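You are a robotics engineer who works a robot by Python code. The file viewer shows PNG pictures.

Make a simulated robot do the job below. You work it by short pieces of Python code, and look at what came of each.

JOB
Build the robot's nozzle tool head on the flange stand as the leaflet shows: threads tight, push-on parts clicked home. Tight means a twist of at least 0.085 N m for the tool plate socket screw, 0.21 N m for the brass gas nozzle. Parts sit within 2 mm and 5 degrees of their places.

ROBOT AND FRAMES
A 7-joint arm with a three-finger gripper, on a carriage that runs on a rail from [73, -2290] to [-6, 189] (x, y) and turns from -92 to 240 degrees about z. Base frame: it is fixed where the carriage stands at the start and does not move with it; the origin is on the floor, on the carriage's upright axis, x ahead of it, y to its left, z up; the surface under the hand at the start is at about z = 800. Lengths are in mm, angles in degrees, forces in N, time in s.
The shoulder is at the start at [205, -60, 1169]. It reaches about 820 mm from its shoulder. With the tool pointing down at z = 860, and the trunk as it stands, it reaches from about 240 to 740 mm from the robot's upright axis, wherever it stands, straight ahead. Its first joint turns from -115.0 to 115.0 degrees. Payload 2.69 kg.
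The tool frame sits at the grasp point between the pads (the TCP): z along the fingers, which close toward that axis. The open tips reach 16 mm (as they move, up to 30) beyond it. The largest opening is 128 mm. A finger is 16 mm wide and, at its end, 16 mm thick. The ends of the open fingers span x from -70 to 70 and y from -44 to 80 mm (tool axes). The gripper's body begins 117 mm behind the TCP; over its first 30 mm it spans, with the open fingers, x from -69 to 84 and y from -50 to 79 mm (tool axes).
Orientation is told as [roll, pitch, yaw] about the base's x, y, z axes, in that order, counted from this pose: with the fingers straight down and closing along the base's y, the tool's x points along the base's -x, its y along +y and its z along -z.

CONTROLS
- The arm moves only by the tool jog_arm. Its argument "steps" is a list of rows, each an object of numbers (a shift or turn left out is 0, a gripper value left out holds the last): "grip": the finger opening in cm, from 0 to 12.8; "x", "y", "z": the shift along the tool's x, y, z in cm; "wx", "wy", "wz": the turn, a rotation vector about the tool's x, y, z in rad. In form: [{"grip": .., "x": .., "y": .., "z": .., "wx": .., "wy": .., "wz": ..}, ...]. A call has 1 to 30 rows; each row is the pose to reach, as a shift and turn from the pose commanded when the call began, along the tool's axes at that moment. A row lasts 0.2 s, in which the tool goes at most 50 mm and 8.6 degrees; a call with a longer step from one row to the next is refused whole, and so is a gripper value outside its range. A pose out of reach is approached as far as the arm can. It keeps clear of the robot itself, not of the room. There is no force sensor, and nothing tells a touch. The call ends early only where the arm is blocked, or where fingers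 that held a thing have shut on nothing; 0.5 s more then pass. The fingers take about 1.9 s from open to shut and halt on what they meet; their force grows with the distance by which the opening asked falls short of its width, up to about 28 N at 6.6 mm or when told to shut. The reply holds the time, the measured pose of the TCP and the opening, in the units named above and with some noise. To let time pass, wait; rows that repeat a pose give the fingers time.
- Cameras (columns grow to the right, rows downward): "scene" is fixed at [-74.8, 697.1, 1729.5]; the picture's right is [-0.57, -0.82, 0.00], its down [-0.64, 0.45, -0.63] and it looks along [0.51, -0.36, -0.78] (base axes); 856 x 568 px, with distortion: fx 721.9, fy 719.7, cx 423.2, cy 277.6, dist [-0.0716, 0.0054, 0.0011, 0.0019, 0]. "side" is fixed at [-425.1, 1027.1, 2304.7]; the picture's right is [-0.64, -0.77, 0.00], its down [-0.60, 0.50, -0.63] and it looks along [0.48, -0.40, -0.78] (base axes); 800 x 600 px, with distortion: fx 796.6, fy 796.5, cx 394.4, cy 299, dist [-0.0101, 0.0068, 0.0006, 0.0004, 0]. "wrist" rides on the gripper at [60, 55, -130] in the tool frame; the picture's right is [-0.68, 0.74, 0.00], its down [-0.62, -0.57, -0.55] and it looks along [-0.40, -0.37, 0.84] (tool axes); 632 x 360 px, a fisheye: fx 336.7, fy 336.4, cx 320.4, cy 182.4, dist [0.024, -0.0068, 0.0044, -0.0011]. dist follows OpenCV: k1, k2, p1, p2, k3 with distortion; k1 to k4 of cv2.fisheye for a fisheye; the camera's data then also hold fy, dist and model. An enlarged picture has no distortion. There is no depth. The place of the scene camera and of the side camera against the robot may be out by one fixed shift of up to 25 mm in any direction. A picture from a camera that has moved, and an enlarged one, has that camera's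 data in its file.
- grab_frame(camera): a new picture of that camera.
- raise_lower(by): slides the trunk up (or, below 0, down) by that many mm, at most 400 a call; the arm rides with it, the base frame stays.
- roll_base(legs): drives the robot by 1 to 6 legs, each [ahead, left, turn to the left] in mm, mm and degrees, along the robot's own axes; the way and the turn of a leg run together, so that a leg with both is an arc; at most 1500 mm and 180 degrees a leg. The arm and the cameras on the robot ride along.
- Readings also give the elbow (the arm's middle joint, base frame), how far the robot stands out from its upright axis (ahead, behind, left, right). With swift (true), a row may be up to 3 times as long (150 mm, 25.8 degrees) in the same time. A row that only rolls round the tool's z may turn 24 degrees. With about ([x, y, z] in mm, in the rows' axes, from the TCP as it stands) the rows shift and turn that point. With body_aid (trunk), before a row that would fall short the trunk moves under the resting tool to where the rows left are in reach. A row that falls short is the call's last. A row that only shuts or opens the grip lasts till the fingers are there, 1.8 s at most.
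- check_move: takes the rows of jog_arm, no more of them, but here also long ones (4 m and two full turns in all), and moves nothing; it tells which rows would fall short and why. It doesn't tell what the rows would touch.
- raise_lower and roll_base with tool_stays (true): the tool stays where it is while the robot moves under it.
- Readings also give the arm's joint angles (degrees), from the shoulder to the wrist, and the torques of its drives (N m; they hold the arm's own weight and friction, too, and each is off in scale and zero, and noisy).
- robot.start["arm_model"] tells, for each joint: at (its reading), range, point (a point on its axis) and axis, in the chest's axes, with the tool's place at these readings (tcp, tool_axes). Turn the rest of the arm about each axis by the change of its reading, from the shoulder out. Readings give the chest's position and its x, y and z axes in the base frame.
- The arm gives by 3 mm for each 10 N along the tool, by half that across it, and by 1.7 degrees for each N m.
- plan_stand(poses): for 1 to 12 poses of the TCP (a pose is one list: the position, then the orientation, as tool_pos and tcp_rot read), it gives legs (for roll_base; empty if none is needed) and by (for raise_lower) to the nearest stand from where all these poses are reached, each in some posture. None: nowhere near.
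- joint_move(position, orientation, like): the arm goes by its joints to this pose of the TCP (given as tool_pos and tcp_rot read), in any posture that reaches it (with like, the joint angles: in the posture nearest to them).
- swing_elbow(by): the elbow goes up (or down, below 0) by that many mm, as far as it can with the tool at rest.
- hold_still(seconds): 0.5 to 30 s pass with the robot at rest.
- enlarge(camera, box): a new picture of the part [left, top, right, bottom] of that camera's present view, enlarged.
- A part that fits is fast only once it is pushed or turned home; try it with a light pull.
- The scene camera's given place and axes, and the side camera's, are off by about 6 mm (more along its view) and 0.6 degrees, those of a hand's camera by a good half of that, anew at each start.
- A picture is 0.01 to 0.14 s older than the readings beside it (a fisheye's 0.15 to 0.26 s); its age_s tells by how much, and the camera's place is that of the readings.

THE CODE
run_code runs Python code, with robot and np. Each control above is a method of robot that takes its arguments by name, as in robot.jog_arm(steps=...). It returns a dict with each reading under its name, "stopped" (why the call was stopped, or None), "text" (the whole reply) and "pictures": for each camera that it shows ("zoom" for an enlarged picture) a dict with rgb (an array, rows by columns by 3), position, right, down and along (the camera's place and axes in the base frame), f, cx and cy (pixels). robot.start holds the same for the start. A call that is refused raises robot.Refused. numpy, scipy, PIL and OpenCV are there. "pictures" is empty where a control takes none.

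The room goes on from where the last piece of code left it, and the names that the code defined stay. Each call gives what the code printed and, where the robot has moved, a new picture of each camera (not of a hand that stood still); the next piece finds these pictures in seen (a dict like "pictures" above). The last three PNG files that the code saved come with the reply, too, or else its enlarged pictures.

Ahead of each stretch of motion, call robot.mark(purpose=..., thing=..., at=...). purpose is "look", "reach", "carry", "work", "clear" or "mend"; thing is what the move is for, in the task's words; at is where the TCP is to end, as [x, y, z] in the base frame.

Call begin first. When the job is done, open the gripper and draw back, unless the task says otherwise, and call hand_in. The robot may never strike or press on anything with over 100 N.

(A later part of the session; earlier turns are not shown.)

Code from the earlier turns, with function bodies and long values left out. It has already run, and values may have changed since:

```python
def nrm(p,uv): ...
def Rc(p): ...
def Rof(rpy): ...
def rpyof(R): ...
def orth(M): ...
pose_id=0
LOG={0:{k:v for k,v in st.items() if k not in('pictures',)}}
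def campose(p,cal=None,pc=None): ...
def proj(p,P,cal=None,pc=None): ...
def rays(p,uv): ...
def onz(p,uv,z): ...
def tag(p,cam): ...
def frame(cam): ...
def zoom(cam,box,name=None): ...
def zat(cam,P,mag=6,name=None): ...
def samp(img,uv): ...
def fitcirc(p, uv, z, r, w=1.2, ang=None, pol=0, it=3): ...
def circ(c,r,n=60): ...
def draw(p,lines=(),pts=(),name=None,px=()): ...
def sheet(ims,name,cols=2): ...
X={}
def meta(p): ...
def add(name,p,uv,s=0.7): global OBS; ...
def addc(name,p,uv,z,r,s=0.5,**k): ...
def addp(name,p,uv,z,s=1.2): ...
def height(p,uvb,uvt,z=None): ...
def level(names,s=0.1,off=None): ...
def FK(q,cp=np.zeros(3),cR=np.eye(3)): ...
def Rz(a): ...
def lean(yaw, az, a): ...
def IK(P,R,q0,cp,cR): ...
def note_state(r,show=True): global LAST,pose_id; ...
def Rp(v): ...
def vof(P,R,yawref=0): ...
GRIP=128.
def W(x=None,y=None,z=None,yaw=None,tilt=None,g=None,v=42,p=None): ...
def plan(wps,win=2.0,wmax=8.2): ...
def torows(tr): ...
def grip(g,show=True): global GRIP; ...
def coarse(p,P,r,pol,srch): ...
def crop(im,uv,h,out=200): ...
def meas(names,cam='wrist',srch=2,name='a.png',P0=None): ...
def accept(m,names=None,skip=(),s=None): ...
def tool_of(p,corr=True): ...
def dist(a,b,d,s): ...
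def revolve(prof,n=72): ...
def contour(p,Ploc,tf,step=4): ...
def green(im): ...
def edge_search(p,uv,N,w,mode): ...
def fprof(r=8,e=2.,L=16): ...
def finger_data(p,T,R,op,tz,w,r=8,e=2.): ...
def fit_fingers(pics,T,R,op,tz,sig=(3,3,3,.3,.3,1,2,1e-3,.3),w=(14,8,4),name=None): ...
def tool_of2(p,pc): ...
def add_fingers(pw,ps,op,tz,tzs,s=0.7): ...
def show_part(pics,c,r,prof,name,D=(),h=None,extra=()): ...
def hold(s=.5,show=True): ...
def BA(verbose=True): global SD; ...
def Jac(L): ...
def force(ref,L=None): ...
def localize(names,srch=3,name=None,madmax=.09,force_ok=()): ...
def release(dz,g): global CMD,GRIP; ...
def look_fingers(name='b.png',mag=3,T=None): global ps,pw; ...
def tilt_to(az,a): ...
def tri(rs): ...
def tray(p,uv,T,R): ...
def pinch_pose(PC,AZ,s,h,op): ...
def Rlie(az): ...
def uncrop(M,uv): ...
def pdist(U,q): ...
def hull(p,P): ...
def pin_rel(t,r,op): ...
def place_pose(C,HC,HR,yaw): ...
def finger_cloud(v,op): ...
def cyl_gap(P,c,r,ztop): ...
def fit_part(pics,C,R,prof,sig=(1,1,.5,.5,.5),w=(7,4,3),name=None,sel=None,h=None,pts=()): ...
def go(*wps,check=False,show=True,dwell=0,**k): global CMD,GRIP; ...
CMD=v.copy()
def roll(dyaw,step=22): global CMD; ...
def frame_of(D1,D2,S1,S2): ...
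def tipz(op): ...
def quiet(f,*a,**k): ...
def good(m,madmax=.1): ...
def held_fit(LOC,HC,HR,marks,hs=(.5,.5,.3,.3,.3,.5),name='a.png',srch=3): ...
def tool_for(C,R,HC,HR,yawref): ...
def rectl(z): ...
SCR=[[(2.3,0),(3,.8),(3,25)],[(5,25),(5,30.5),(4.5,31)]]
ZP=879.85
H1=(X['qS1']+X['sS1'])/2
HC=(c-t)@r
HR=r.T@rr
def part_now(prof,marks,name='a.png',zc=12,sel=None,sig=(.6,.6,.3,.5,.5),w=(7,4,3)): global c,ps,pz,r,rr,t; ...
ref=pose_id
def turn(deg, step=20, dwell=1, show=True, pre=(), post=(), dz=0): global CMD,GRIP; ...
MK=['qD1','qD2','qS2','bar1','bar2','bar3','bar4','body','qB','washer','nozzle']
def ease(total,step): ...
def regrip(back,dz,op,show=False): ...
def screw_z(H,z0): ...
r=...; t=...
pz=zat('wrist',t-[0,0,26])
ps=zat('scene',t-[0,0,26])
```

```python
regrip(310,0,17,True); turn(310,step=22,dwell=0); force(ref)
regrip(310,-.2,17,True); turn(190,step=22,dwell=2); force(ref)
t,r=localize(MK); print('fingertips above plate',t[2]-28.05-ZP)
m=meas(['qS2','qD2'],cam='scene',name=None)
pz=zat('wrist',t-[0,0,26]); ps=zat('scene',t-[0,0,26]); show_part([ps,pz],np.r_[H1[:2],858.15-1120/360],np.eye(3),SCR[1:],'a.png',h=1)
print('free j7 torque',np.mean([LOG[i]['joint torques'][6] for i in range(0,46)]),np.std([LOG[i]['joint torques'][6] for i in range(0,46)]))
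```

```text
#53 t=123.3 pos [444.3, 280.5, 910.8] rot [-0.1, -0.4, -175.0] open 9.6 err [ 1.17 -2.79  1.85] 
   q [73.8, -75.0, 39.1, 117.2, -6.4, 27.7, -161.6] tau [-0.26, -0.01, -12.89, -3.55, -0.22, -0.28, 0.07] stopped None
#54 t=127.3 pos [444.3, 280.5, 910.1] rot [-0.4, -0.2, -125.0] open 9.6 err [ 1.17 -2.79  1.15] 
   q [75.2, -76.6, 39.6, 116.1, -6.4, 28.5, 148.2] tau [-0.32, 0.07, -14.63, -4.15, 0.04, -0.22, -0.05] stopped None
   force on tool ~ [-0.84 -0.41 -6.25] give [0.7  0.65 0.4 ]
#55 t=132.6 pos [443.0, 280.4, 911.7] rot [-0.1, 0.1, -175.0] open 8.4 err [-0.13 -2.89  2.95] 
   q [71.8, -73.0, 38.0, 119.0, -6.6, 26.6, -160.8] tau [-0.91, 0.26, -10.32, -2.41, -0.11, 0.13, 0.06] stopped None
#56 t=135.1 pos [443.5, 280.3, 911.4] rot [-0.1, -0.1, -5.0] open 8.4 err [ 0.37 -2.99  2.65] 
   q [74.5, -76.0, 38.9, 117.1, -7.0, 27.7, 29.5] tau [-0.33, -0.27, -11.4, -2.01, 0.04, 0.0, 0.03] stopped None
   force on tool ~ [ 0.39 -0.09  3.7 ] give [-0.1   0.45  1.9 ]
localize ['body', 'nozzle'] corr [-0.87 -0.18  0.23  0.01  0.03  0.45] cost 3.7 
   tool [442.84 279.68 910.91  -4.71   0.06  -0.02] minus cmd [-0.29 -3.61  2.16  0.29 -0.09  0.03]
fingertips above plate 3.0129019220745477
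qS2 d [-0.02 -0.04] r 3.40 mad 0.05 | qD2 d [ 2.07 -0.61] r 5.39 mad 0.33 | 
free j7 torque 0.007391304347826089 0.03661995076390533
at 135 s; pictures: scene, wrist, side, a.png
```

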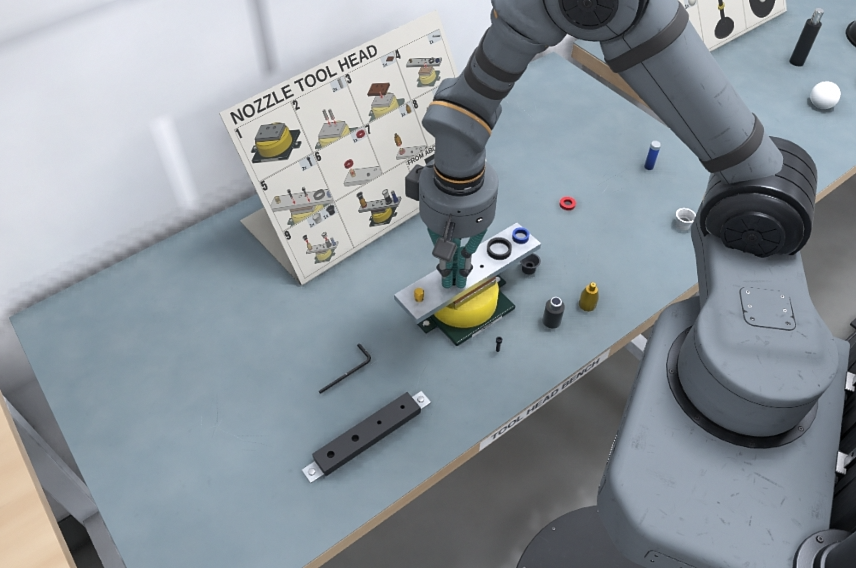

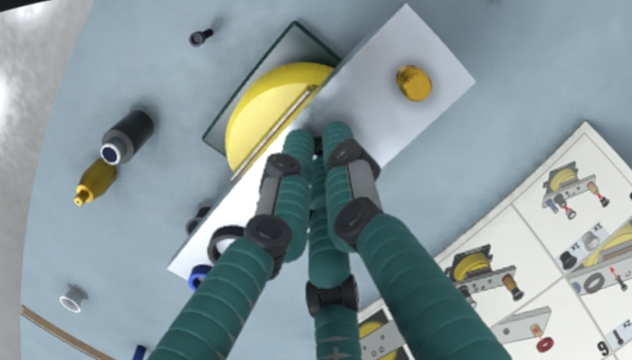

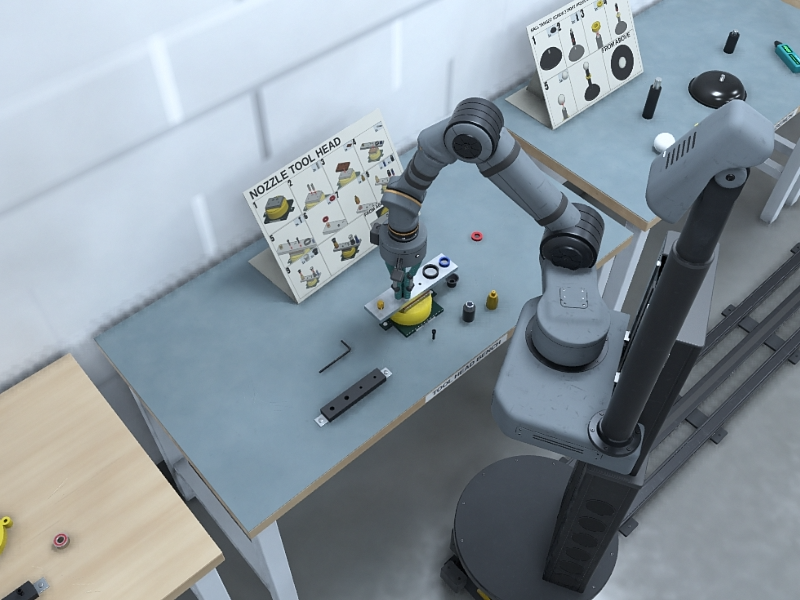

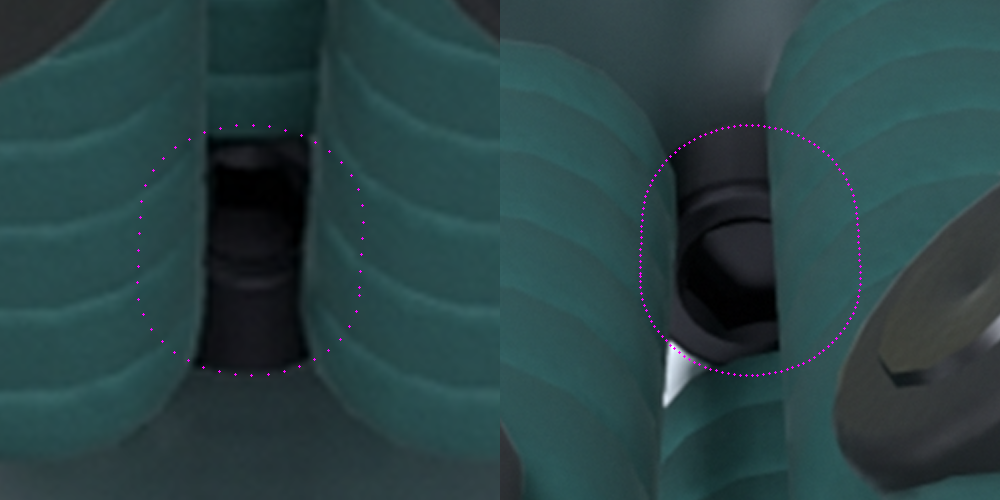

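```python
def head_view(z=27.5):
    p0=frame('wrist'); T,R=tool_of(p0,False); P=T+R[:,2]*z; p=zat('wrist',P); im,_=crop(p['rgb'],proj(p,P,None,{}),75,250)
    return (255*np.clip(im/110.,0,1)**.8).astype(np.uint8)
ims=[head_view(25)]
for k in range(3):
    turn(40,step=12,dwell=1); ims.append(head_view(25))
    if LAST['joint torques'][6]>.13: break
sheet(ims,'a.png',4)
```

```text
#57 t=136.3 pos [443.6, 280.2, 911.3] rot [0.0, 0.3, -45.4] open 8.4 err [ 0.47 -3.09  2.55] 
   q [73.7, -74.9, 38.8, 117.5, -6.2, 27.5, 68.8] tau [0.1, -0.72, -10.79, -1.88, 0.08, 0.1, 0.01] stopped None
#58 t=137.4 pos [443.6, 280.2, 911.2] rot [-0.1, 0.0, -85.0] open 8.4 err [ 0.47 -3.09  2.45] 
   q [75.8, -77.3, 39.4, 115.8, -7.0, 28.8, 108.8] tau [0.24, -0.41, -11.05, -2.21, 0.05, 0.07, 0.02] stopped None
#59 t=138.6 pos [443.7, 280.2, 911.1] rot [-0.3, -0.2, -124.8] open 9.3 err [ 0.57 -3.09  2.35] 
   q [75.0, -76.5, 39.3, 116.1, -6.8, 28.9, 148.3] tau [-0.35, -0.92, -11.38, -2.51, 0.3, -0.17, 0.17] stopped None
at 139 s; pictures: scene, wrist, side, a.png
```

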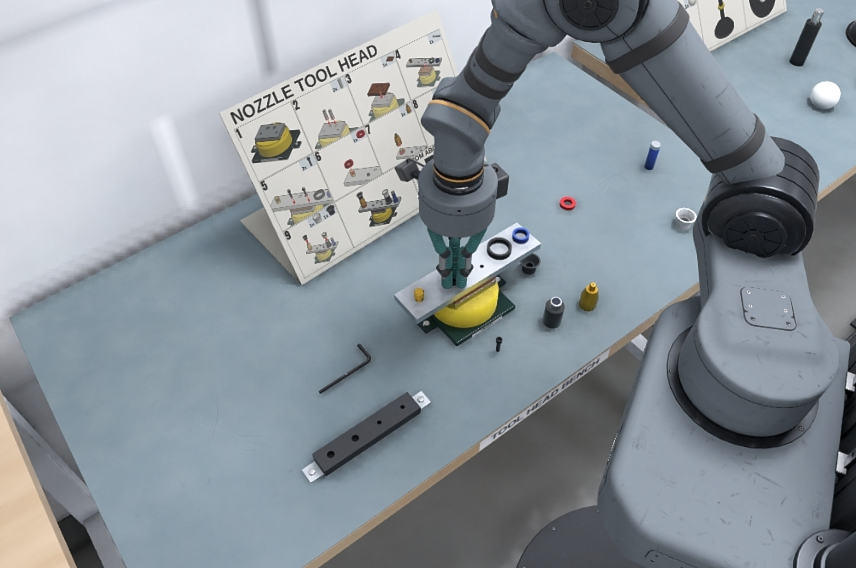

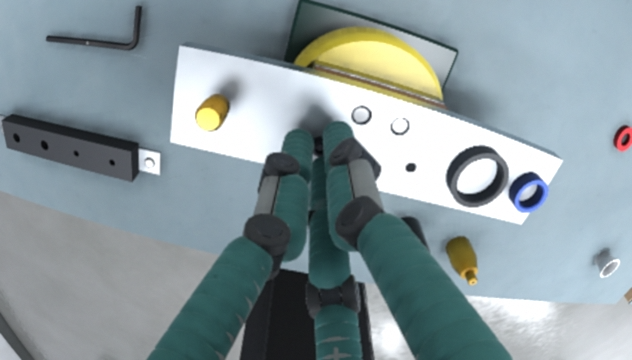

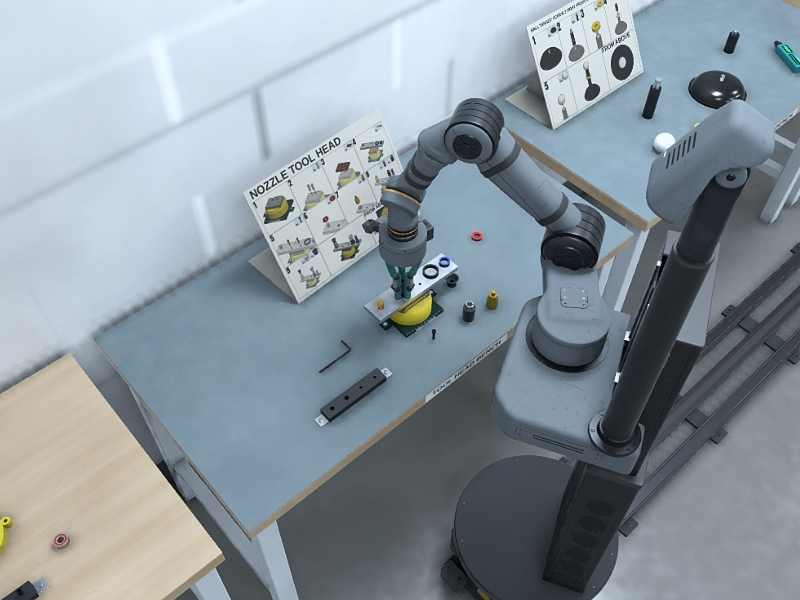

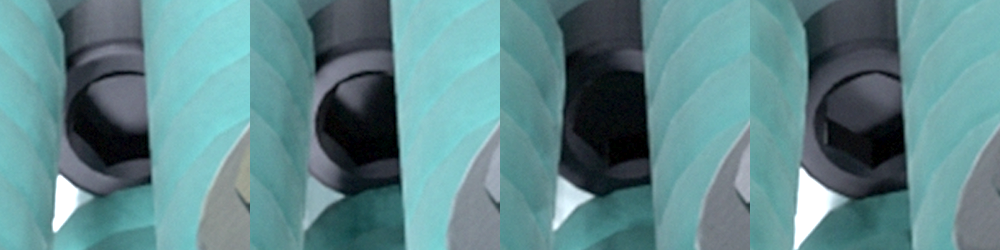

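```python
ims=[head_view(25)]
turn(14,step=7,dwell=0); hold(.5); ims.append(head_view(25)); hold(.5)
sheet(ims,'a.png',4)
m=meas(['qS2','qD2'],cam='scene',name=None)
```

```text
#60 t=139.3 pos [443.7, 280.3, 911.0] rot [0.0, -0.3, -138.6] open 9.3 err [ 0.57 -2.99  2.25] 
   q [74.7, -76.4, 39.2, 116.4, -7.5, 28.6, 163.2] tau [-1.71, -0.76, -11.19, -2.13, 0.52, 0.19, 0.14] stopped None
#61 t=139.8 pos [443.7, 280.3, 911.0] rot [0.1, -0.2, -139.0] open 9.3 err [ 0.57 -2.99  2.25] 
   q [74.7, -76.4, 39.2, 116.4, -7.4, 28.6, 163.3] tau [-1.4, -1.02, -11.02, -2.4, 0.55, 0.17, 0.07] stopped None
#62 t=140.3 pos [443.7, 280.3, 911.0] rot [0.1, -0.2, -139.0] open 9.3 err [ 0.57 -2.99  2.25] 
   q [74.7, -76.4, 39.2, 116.3, -7.4, 28.6, 163.3] tau [-1.89, -0.9, -10.99, -2.46, 0.53, 0.29, 0.04] stopped None
qS2 d [-0.04 -0.01] r 3.41 mad 0.05 | qD2 d [-2.21 -1.49] r 5.56 mad 0.26 |
at 140 s; pictures: scene, wrist, side, a.png
```

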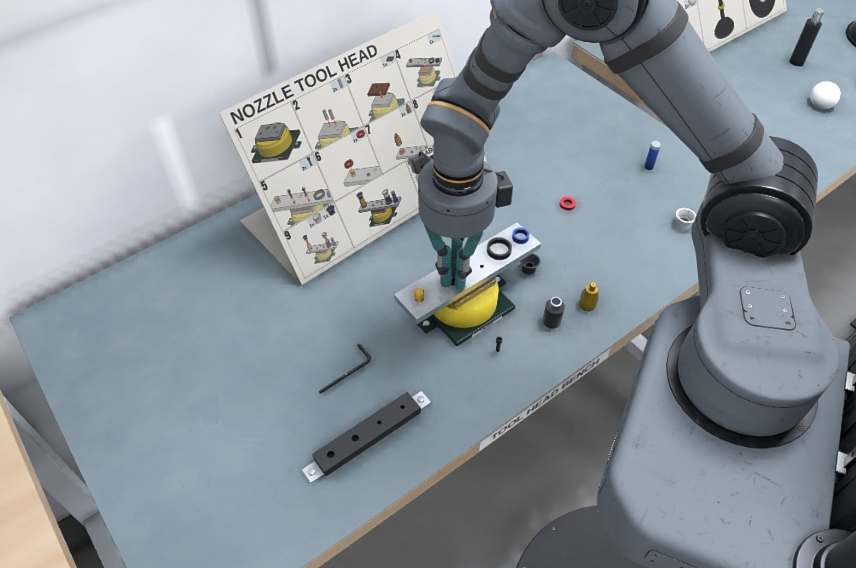

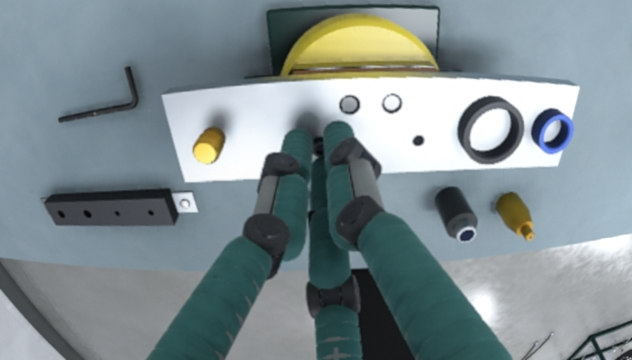

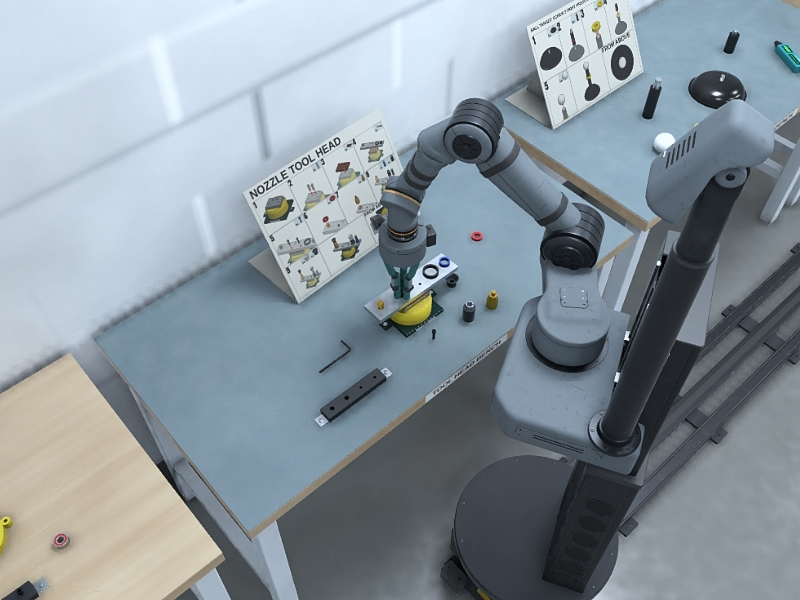

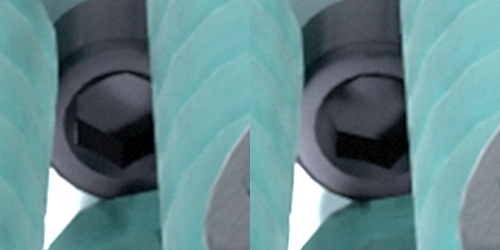

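```python
robot.mark(purpose='clear',thing='socket screw',at=[443,280,945])
grip(24)
OFF=np.array([0,-3.2,1.5]); c2=np.r_[X['scr2'][:2],799.8]
G=c2+[0,0,25+.6+28.05]; g=G-OFF
robot.mark(purpose='reach',thing='second socket screw',at=G.tolist())
go(W(z=935,v=12),W(p=g,z=g[2]+112,yaw=-5,v=25))
r_=robot.raise_lower(by=-90); CMD[2]-=90; note_state(r_); print(r_['chest position'])
go(W(z=g[2]+10,v=6),dwell=2)
MK=['qD1','qD2','qS2','bar1','bar2','bar3','bar4','body','qB','washer','nozzle']
t,r=localize(MK); t_,r_=look_fingers(None); print('error',(t+t_)/2-G)
pz=zat('wrist',c2+[0,0,15]); ps=zat('scene',c2+[0,0,25])
c,rr=fit_part([ps,pz],c2,np.eye(3),SCR,sig=(1,1,.2,.01,.01),name='a.png'); print((c-t)@r)
```

```text
#63 t=141.2 pos [442.9, 281.0, 910.3] rot [0.0, 0.2, -138.8] open 23.2 err [-0.23 -2.29  1.55] 
   q [75.1, -76.8, 39.3, 116.6, -6.6, 27.7, 163.1] tau [-0.07, 0.15, -12.38, -2.9, -0.01, -0.07, -0.02] stopped None
#64 t=145.9 pos [349.3, 264.9, 967.3] rot [0.0, -0.3, -4.9] open 23.2 err [-0.17 -2.29  3.35] 
   q [76.5, -86.4, 19.7, 137.1, -7.0, 26.7, 38.2] tau [-0.66, 0.52, -8.53, -2.75, 0.07, 0.04, -0.04] stopped None
#65 t=147.6 pos [349.7, 265.8, 877.4] rot [0.0, -0.2, -5.0] open 23.2 err [ 0.23 -1.39  3.45] 
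   q [80.1, -90.1, 21.3, 134.7, -7.2, 27.7, 38.0] tau [-0.04, -0.02, -8.83, -2.96, 0.06, -0.12, 0.05] stopped None
[-6.3, 186.3, 1100.4]
#66 t=148.9 pos [347.7, 265.3, 863.9] rot [-0.1, -0.1, -5.0] open 23.2 err [-1.77 -1.89  1.95] 
   q [80.4, -90.6, 23.7, 135.1, -6.3, 24.4, 39.1] tau [-0.11, 0.02, -9.55, -2.53, -0.06, -0.06, 0.0] stopped None
localize ['qS2', 'nozzle'] corr [ 0.43  0.57 -0.39  0.06 -0.02  0.04] cost 1.3 
   tool [348.02 264.77 864.31  -5.06   0.11  -0.07] minus cmd [-1.45 -2.42  2.36 -0.06 -0.04 -0.02]
fingers dx [ 0.04  0.15 -0.05 -0.   -0.02 -0.09  0.49  0.   -0.38] mad px 0.21 72
scene says tool [348.06 264.92 864.26  -5.15   0.11  -0.09] op 23.7  wrist says [348.02 264.77 864.31]
error [-1.43  0.85 10.83]
part at [349.49 264.   799.69] tilt [0. 0.] mad 0.47 n 376
[-1.46 -0.77 64.62]
at 149 s; pictures: scene, wrist, side, a.png
```

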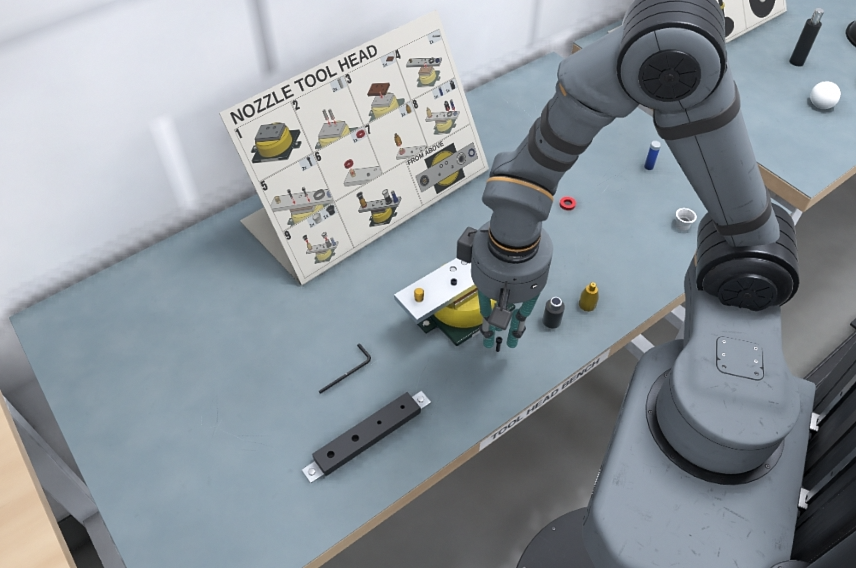

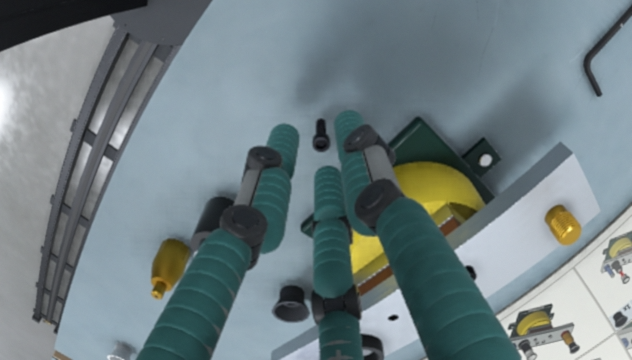

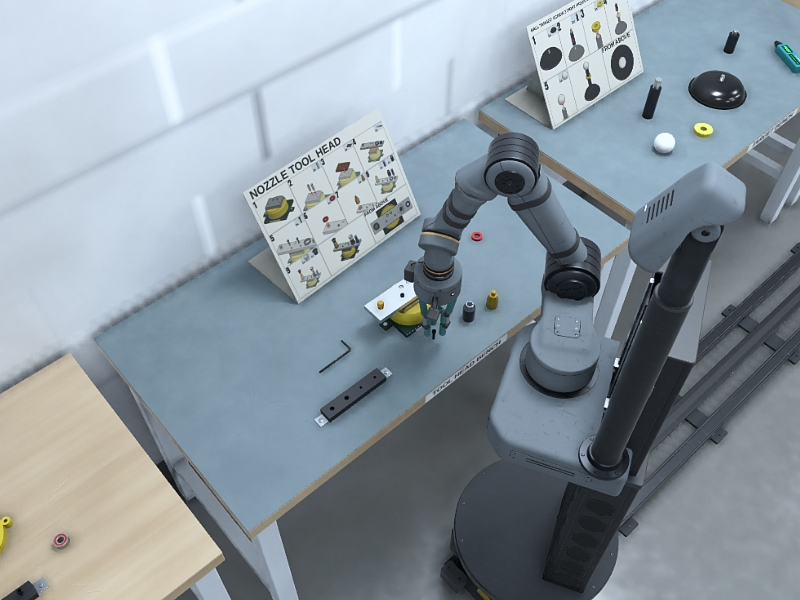

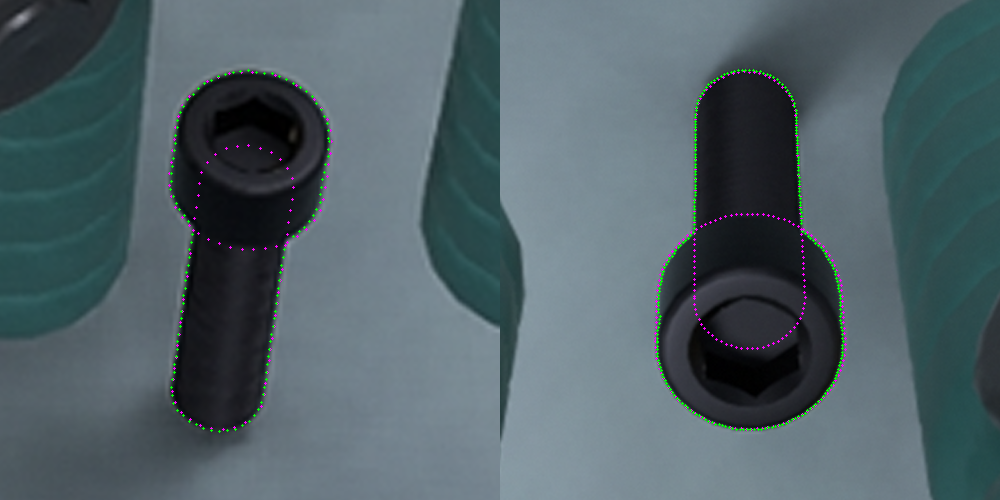

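```python
go(W(x=CMD[0]+1.15,y=CMD[1]-.7,z=CMD[2]-10.6,v=4),dwell=2)
t,r=localize(MK); t_,r_=look_fingers(None); e=(t+t_)/2-G; print('error',e)
assert np.linalg.norm(e[:2])<1.3 and abs(e[2])<1.3
grip(0); assert 8<LAST['opening']<11
HC=np.array([0,0,(t+t_)[2]/2-799.8+.3]); HR=r.T.copy(); OFF=np.array([0.4,-2.8,1.6])
H2=(X['qS2']+X['sS2'])/2; H2[2]=ZP
g=H2+[0,0,HC[2]+3.5]-OFF
robot.mark(purpose='carry',thing='second socket screw',at=(H2+[0,0,32.4]).tolist())
go(W(z=CMD[2]+20,v=12),W(x=355,y=262,z=965,yaw=40,v=22),W(p=g,z=g[2]+28,yaw=115,tilt=[.15,-.2],v=22),W(z=g[2],v=9),dwell=2)
MK=['qD1','qD2','qS2','bar1','bar2','bar3','bar4','body','qB','nozzle']
part_now(SCR,MK,sel=lambda L,p:(L[:,2]<22),sig=(1,1,.4,1.5,1.5),w=(9,5,3)); print(H2-c)
```

```text
#67 t=150.4 pos [351.1, 263.6, 853.5] rot [-0.1, -0.1, -5.0] open 23.2 err [ 0.48 -2.89  2.15] 
   q [80.7, -90.5, 26.3, 135.0, -5.6, 21.6, 39.5] tau [-0.31, 0.05, -10.08, -2.29, -0.05, -0.04, 0.01] stopped None
localize ['qS2', 'nozzle'] corr [ 0.66  0.25  0.69  0.01 -0.03  0.03] cost 1.6 
   tool [350.16 263.53 853.3   -5.13   0.08  -0.12] minus cmd [-0.46 -2.96  1.95 -0.13 -0.07 -0.07]
fingers dx [ 0.14  0.69 -0.26 -0.   -0.01 -0.03  0.46  0.   -0.3 ] mad px 0.19 69
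scene says tool [350.3  264.23 853.04  -5.16   0.07  -0.13] op 23.7  wrist says [350.16 263.53 853.3 ]
error [ 0.76 -0.12 -0.28]
#68 t=151.4 pos [351.1, 263.6, 853.6] rot [-0.1, -0.1, -5.0] open 9.4 err [ 0.48 -2.89  2.25] 
   q [80.7, -90.5, 26.2, 135.0, -5.7, 21.6, 39.5] tau [-0.34, -0.04, -9.53, -2.54, 0.0, -0.02, 0.03] stopped None
#69 t=156.3 pos [443.6, 225.7, 936.9] rot [-0.4, 0.0, 115.1] open 9.4 err [-0.6  -2.86  1.48] 
   q [78.2, -71.7, 19.5, 115.6, -13.6, 51.8, -105.2] tau [-0.58, 0.08, -9.81, -4.12, -0.06, -0.13, 0.03] stopped None
localize ['qS2', 'bar1', 'bar2'] corr [ 0.2   0.17  0.4   0.03  0.02 -0.01] cost 0.6 
   tool [443.73 225.51 936.63 114.94   0.23  -0.37] minus cmd [-0.47 -3.05  1.21 -0.06  0.08 -0.17]
part at [444.75 225.19 883.85] tilt [-0.91 -2.08] mad 0.11 n 136
   in hand [ 0.77 -0.39 52.78]
[-0.15  0.58 -4.  ]
at 156 s; pictures: scene, wrist, side, a.png
```

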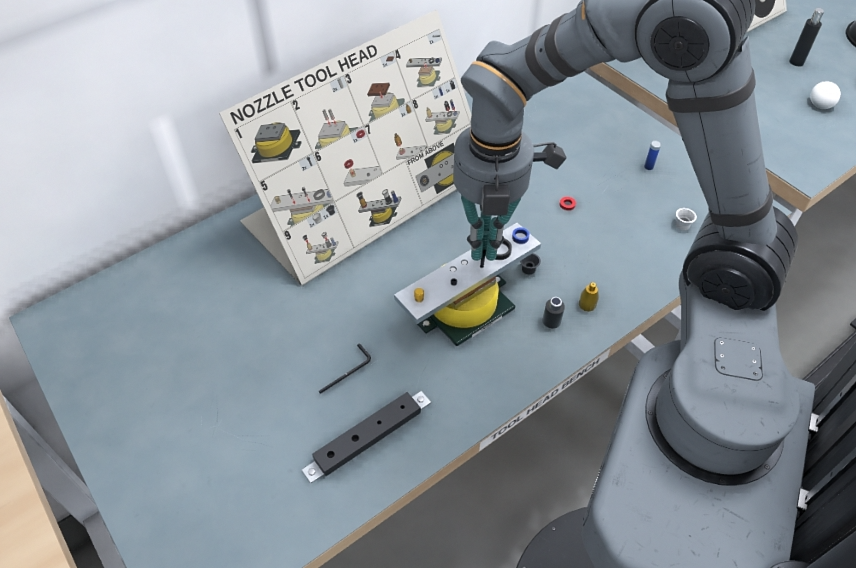

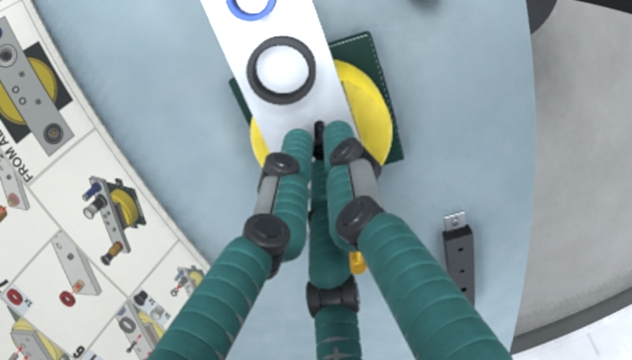

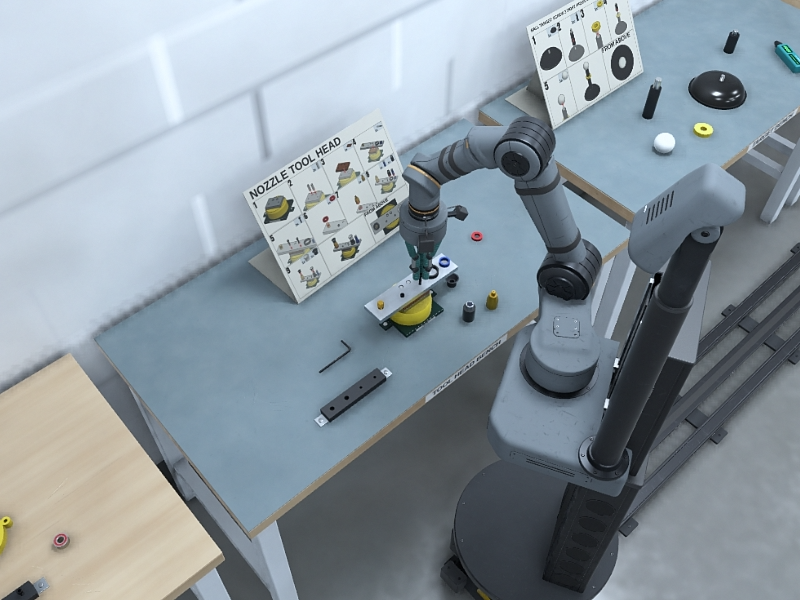

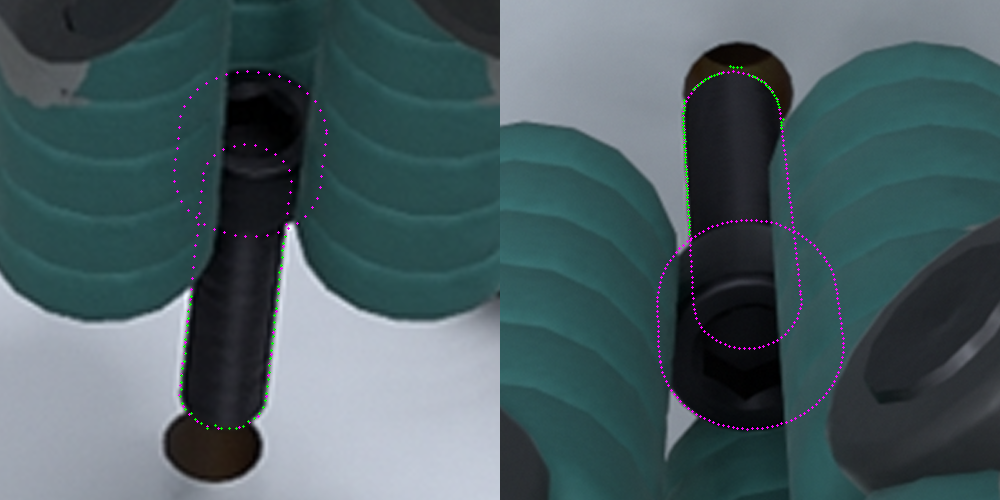

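```python
HC=(c-t)@r; HC[2]=53.0; HR=r.T@rr; ref=pose_id
go(W(x=CMD[0]-.15,y=CMD[1]+.45,z=CMD[2]-2,v=2),W(z=CMD[2]-7.5,v=2.2),win=1,dwell=2); F=force(ref)
t,r=localize(MK); t_,r_=look_fingers(None); t=(t+t_)/2; print('tip',t+r@HC,H2)
assert F[2]<5 and (t+r@HC)[2]<ZP-2
d=H2-t-r[:,2]*28
go(W(x=CMD[0]+d[0]*.8,y=CMD[1]+d[1]*.8,z=CMD[2]-9,v=3),W(z=CMD[2]+(858.75+53-t[2])-1.8,v=3),win=1,dwell=2); force(ref)
t,r=localize(MK); t_,r_=look_fingers(None); t=(t+t_)/2; print('tip',t+r@HC,X['sS2'])
pz=zat('wrist',t-[0,0,26]); ps=zat('scene',t-[0,0,26]); show_part([ps,pz],np.r_[H2[:2],858.75],np.eye(3),SCR[1:],'a.png',h=1)
```

```text
#70 t=157.8 pos [443.7, 226.2, 929.3] rot [-0.4, 0.0, 115.1] open 9.4 err [-0.35 -2.81  1.38] 
   q [78.3, -72.0, 20.5, 116.3, -13.1, 50.0, -104.5] tau [-0.33, 0.07, -10.27, -3.98, -0.06, 0.03, 0.02] stopped None
   force on tool ~ [ 0.69  0.36 -1.37] give [ 0.25  0.05 -0.1 ]
localize ['qS2', 'bar1', 'bar2'] corr [-0.4   0.78  0.25  0.03  0.   -0.05] cost 1.6 
   tool [443.18 226.1  929.97 114.88   0.09  -0.31] minus cmd [-0.87 -2.91  2.05 -0.12 -0.06 -0.11]
fingers dx [-0.16  0.2  -0.25  0.   -0.   -0.   -0.13  0.   -0.25] mad px 0.19 53
scene says tool [443.03 226.3  929.72 114.88   0.09  -0.31] op 8.5  wrist says [443.18 226.1  929.97]
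tip [444.06 225.75 876.85] [444.6  225.76 879.85]
#71 t=159.9 pos [444.8, 226.4, 913.3] rot [-0.4, 0.0, 114.9] open 9.4 err [-0.32 -2.23  5.27] 
   q [78.6, -72.2, 23.2, 117.1, -11.9, 45.8, -103.4] tau [-1.32, -0.47, -9.39, -3.75, 0.27, -0.46, -0.03] stopped None
   force on tool ~ [-0.69 -2.15  4.11] give [0.27 0.64 3.79]
localize ['bar1', 'bar2'] corr [-0.22  0.11  0.3   0.04  0.02  0.03] cost 0.5 
   tool [444.37 226.21 912.14 114.85   0.02  -0.36] minus cmd [-0.75 -2.42  4.11 -0.15 -0.13 -0.16]
fingers dx [-0.2  -0.18 -0.07 -0.    0.   -0.01 -0.46  0.   -0.2 ] mad px 0.25 35
scene says tool [444.18 226.03 912.07 114.84   0.02  -0.35] op 8.1  wrist says [444.37 226.21 912.14]
tip [445.28 225.6  859.11] [444.63 225.72 858.75]
at 160 s; pictures: scene, wrist, side, a.png
```

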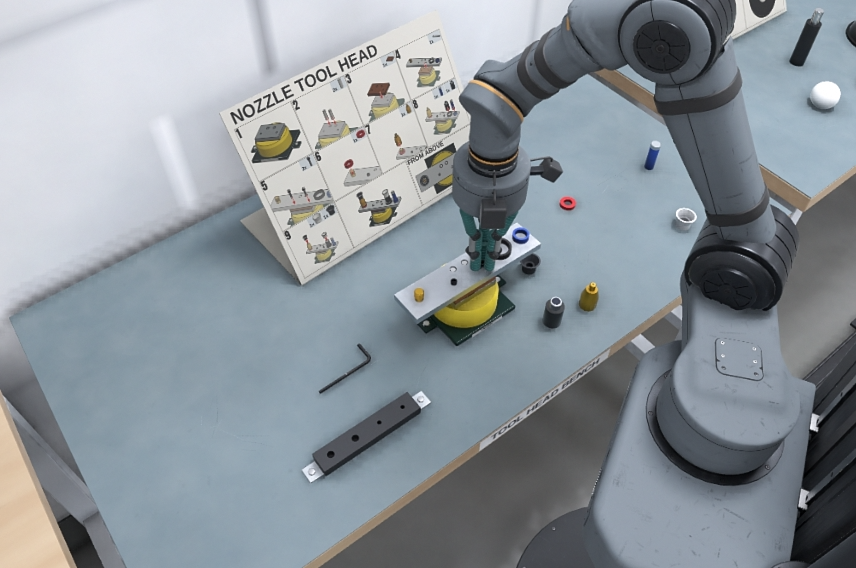

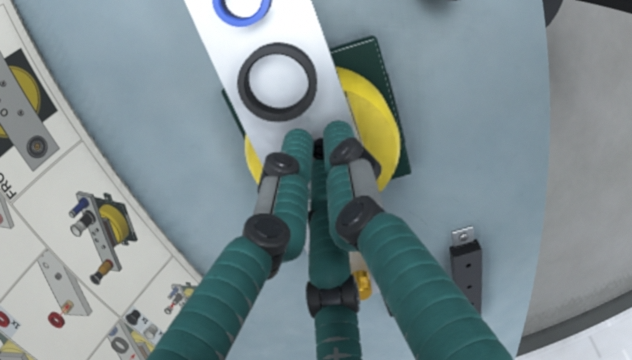

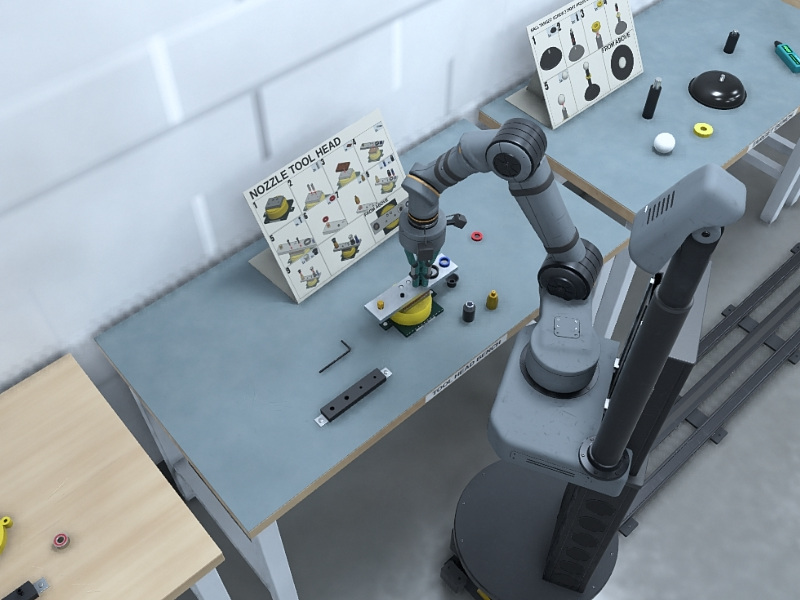

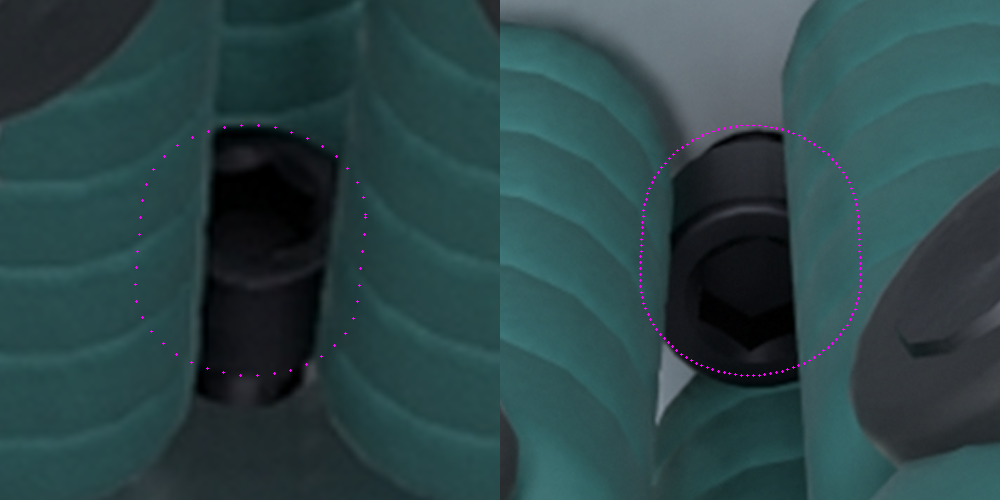

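```python
robot.mark(purpose='work',thing='second socket screw',at=(H2+[0,0,29.5]).tolist())
turn(256,step=18,dwell=2); force(ref)
t,r=localize(MK); print('tip z',t[2]-53.3,t)
pz=zat('wrist',t-[0,0,26]); ps=zat('scene',t-[0,0,26]); show_part([ps,pz],np.r_[H2[:2],858.75-.7],np.eye(3),SCR[1:],'a.png',h=1)
def regrip_over(back,lift,op,dz=0):
    global CMD,GRIP
    n=int(np.ceil((back-32)/23)); A=np.r_[8,16,16+np.arange(1,n+1)*(back-32)/n,back-8,back,back]; Z=np.r_[lift/2,np.ones(n+1)*lift,(lift+dz)/2,dz,dz]
    rows=[{'grip':op/10}]+[{'wz':-float(np.radians(a)),'z':-float(z)/10} for a,z in zip(A,Z)]; rows.append(dict(rows[-1],grip=0))
    txt=robot.check_move(steps=rows)['text']; assert txt.startswith('every'),txt
    r=robot.jog_arm(steps=rows); CMD[:3]-=Rp(CMD)[:,2]*dz; CMD[3]+=back; GRIP=0; note_state(r)
    if r['stopped'] or 'out of reach' in r['text']: print(r['text']); raise RuntimeError
```

```text
#72 t=163.6 pos [445.2, 225.9, 910.4] rot [0.2, 0.2, -140.9] open 9.2 err [ 0.08 -2.73  2.37] 
   q [73.9, -66.7, 21.7, 120.5, -11.5, 43.8, 152.4] tau [-0.41, -0.09, -8.88, -2.84, -0.04, -0.2, 0.03] stopped None
   force on tool ~ [ 0.04 -0.    5.4 ] give [0.67 0.14 0.89]
localize ['qD1', 'qD2', 'bar1', 'bar2', 'bar3', 'qB', 'nozzle'] corr [-0.16  0.19 -0.78  0.04 -0.    0.25] cost 16.2 
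   tool [ 444.57  225.87  911.04 -140.68    0.03   -0.35] minus cmd [-0.56 -2.76  3.01  0.32 -0.12 -0.15]
tip z 857.7352441981809 [444.57 225.87 911.04]
at 164 s; pictures: scene, wrist, side, a.png
```

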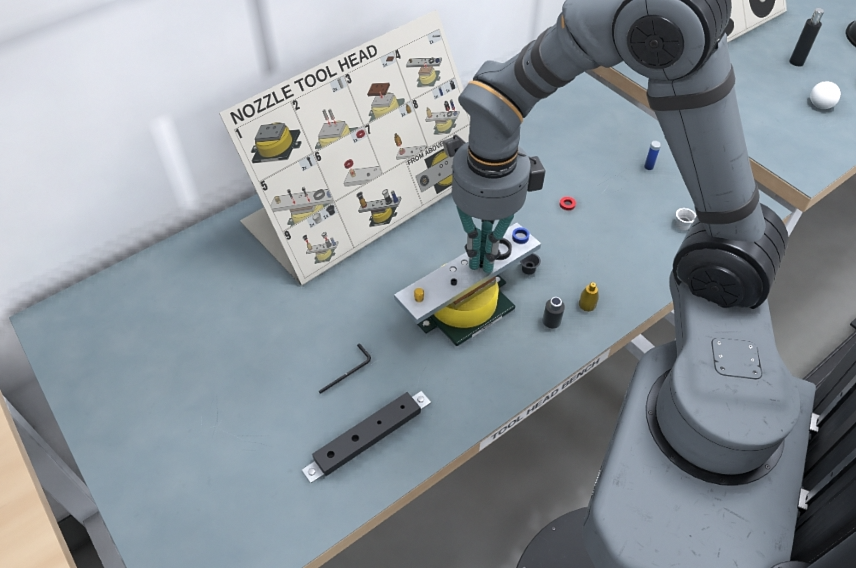

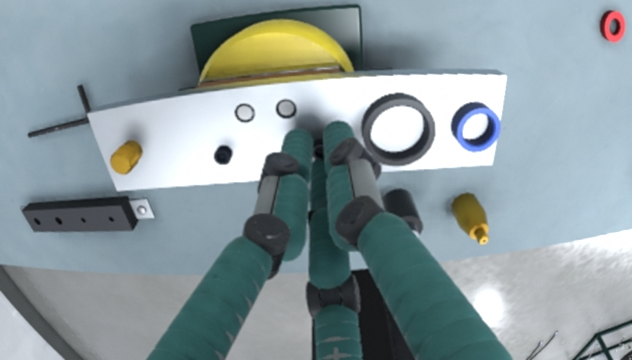

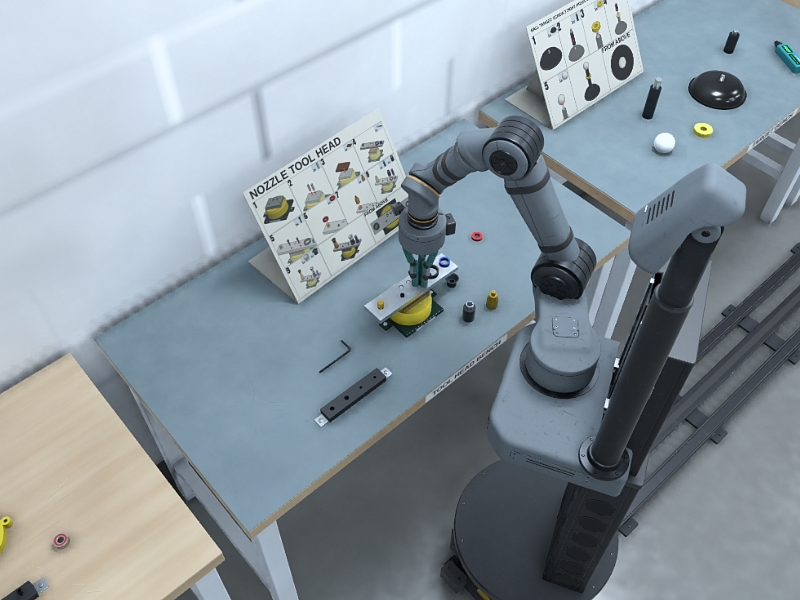

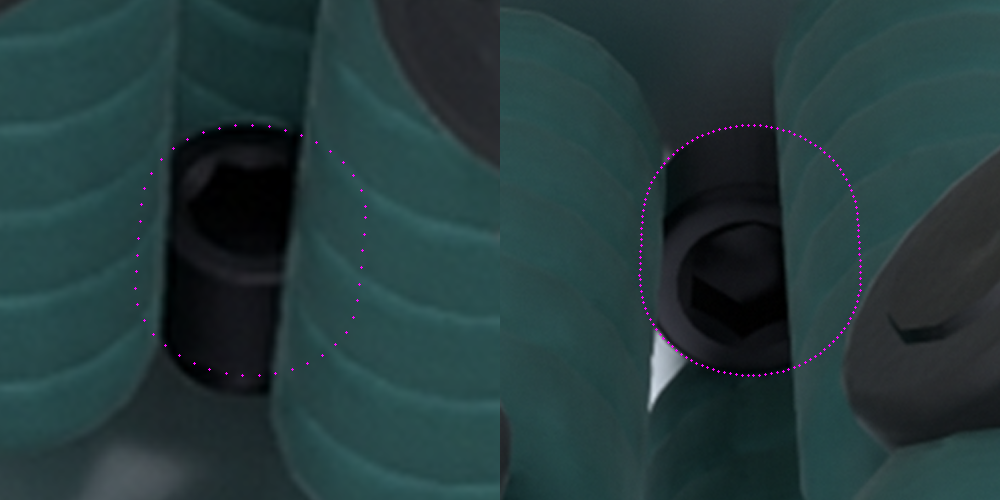

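```python
for k in range(3):
    regrip_over(310,13,15.5,dz=[1.2,-.6,-.5][k]); F=force(ref); assert 8<LAST['opening']<10.6 and F[2]<12
    turn(310,step=22,dwell=2 if k==2 else 0); force(ref)
t,r=localize(MK); print('fingertips above plate',t[2]-28.05-ZP)
pz=zat('wrist',t-[0,0,26]); ps=zat('scene',t-[0,0,26]); show_part([ps,pz],np.r_[H2[:2],858.75-.7-930/360],np.eye(3),SCR[1:],'a.png',h=1)
```

```text
#73 t=168.6 pos [446.6, 226.5, 909.4] rot [0.0, -0.3, 169.4] open 8.9 err [ 1.48 -2.13  0.17] 
   q [77.7, -70.9, 23.5, 117.1, -11.8, 46.2, -158.4] tau [-0.58, 0.03, -11.16, -5.15, 0.02, -0.62, -0.02] stopped None
   force on tool ~ [-1.7  -0.93 -1.99] give [ 2.08  0.74 -1.31]
#74 t=172.6 pos [444.0, 226.5, 909.9] rot [-0.1, 0.2, -140.8] open 9.3 err [-1.12 -2.13  0.67] 
   q [76.2, -69.3, 22.7, 118.8, -11.4, 44.7, 151.9] tau [-0.57, 0.35, -13.01, -5.07, -0.17, -0.22, -0.02] stopped None
   force on tool ~ [-0.2   0.66 -7.74] give [-0.52  0.74 -0.81]
#75 t=177.9 pos [445.6, 225.8, 911.8] rot [-0.2, 0.1, 169.0] open 9.3 err [ 0.48 -2.83  3.17] 
   q [80.5, -74.0, 24.1, 115.9, -11.8, 46.4, -158.0] tau [0.68, 0.7, -10.78, -3.68, -0.53, 0.07, 0.01] stopped None
   force on tool ~ [ 0.45  3.   -2.58] give [1.08 0.04 1.69]
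#76 t=181.5 pos [445.3, 226.4, 911.1] rot [-0.1, 0.2, -140.8] open 9.3 err [ 0.18 -2.23  2.47] 
   q [78.5, -72.0, 23.4, 117.2, -11.8, 45.7, 152.4] tau [-0.73, 0.19, -11.97, -4.4, -0.07, -0.18, 0.05] stopped None
   force on tool ~ [ 0.1   0.19 -4.21] give [0.78 0.64 0.99]
#77 t=186.6 pos [445.0, 225.7, 911.6] rot [-0.3, -0.1, 169.1] open 10.0 err [-0.12 -2.93  3.47] 
   q [80.4, -74.0, 24.0, 115.8, -11.8, 46.7, -158.0] tau [-0.12, -0.47, -10.81, -3.03, 0.05, 0.38, 0.01] stopped None
   force on tool ~ [ 2.45  0.44 -1.93] give [ 0.47 -0.06  1.99]
#78 t=190.3 pos [445.6, 226.2, 911.2] rot [-0.1, 0.1, -141.0] open 10.0 err [ 0.48 -2.43  3.07] 
   q [80.5, -74.1, 24.2, 115.8, -11.9, 46.5, 152.2] tau [0.87, 0.79, -11.03, -3.72, -0.46, -0.2, -0.02] stopped None
   force on tool ~ [-0.39  2.56 -1.56] give [1.07 0.44 1.59]
localize ['qD1', 'qD2', 'bar1', 'bar2', 'bar3', 'bar4', 'qB', 'nozzle'] corr [-0.13  0.49 -0.46  0.01 -0.03  0.33] cost 16.8 
   tool [ 444.44  225.8   910.78 -140.68    0.15   -0.07] minus cmd [-0.68 -2.82  2.66  0.32 -0.    0.13]
fingertips above plate 2.884759065445678
at 190 s; pictures: scene, wrist, side, a.png
```

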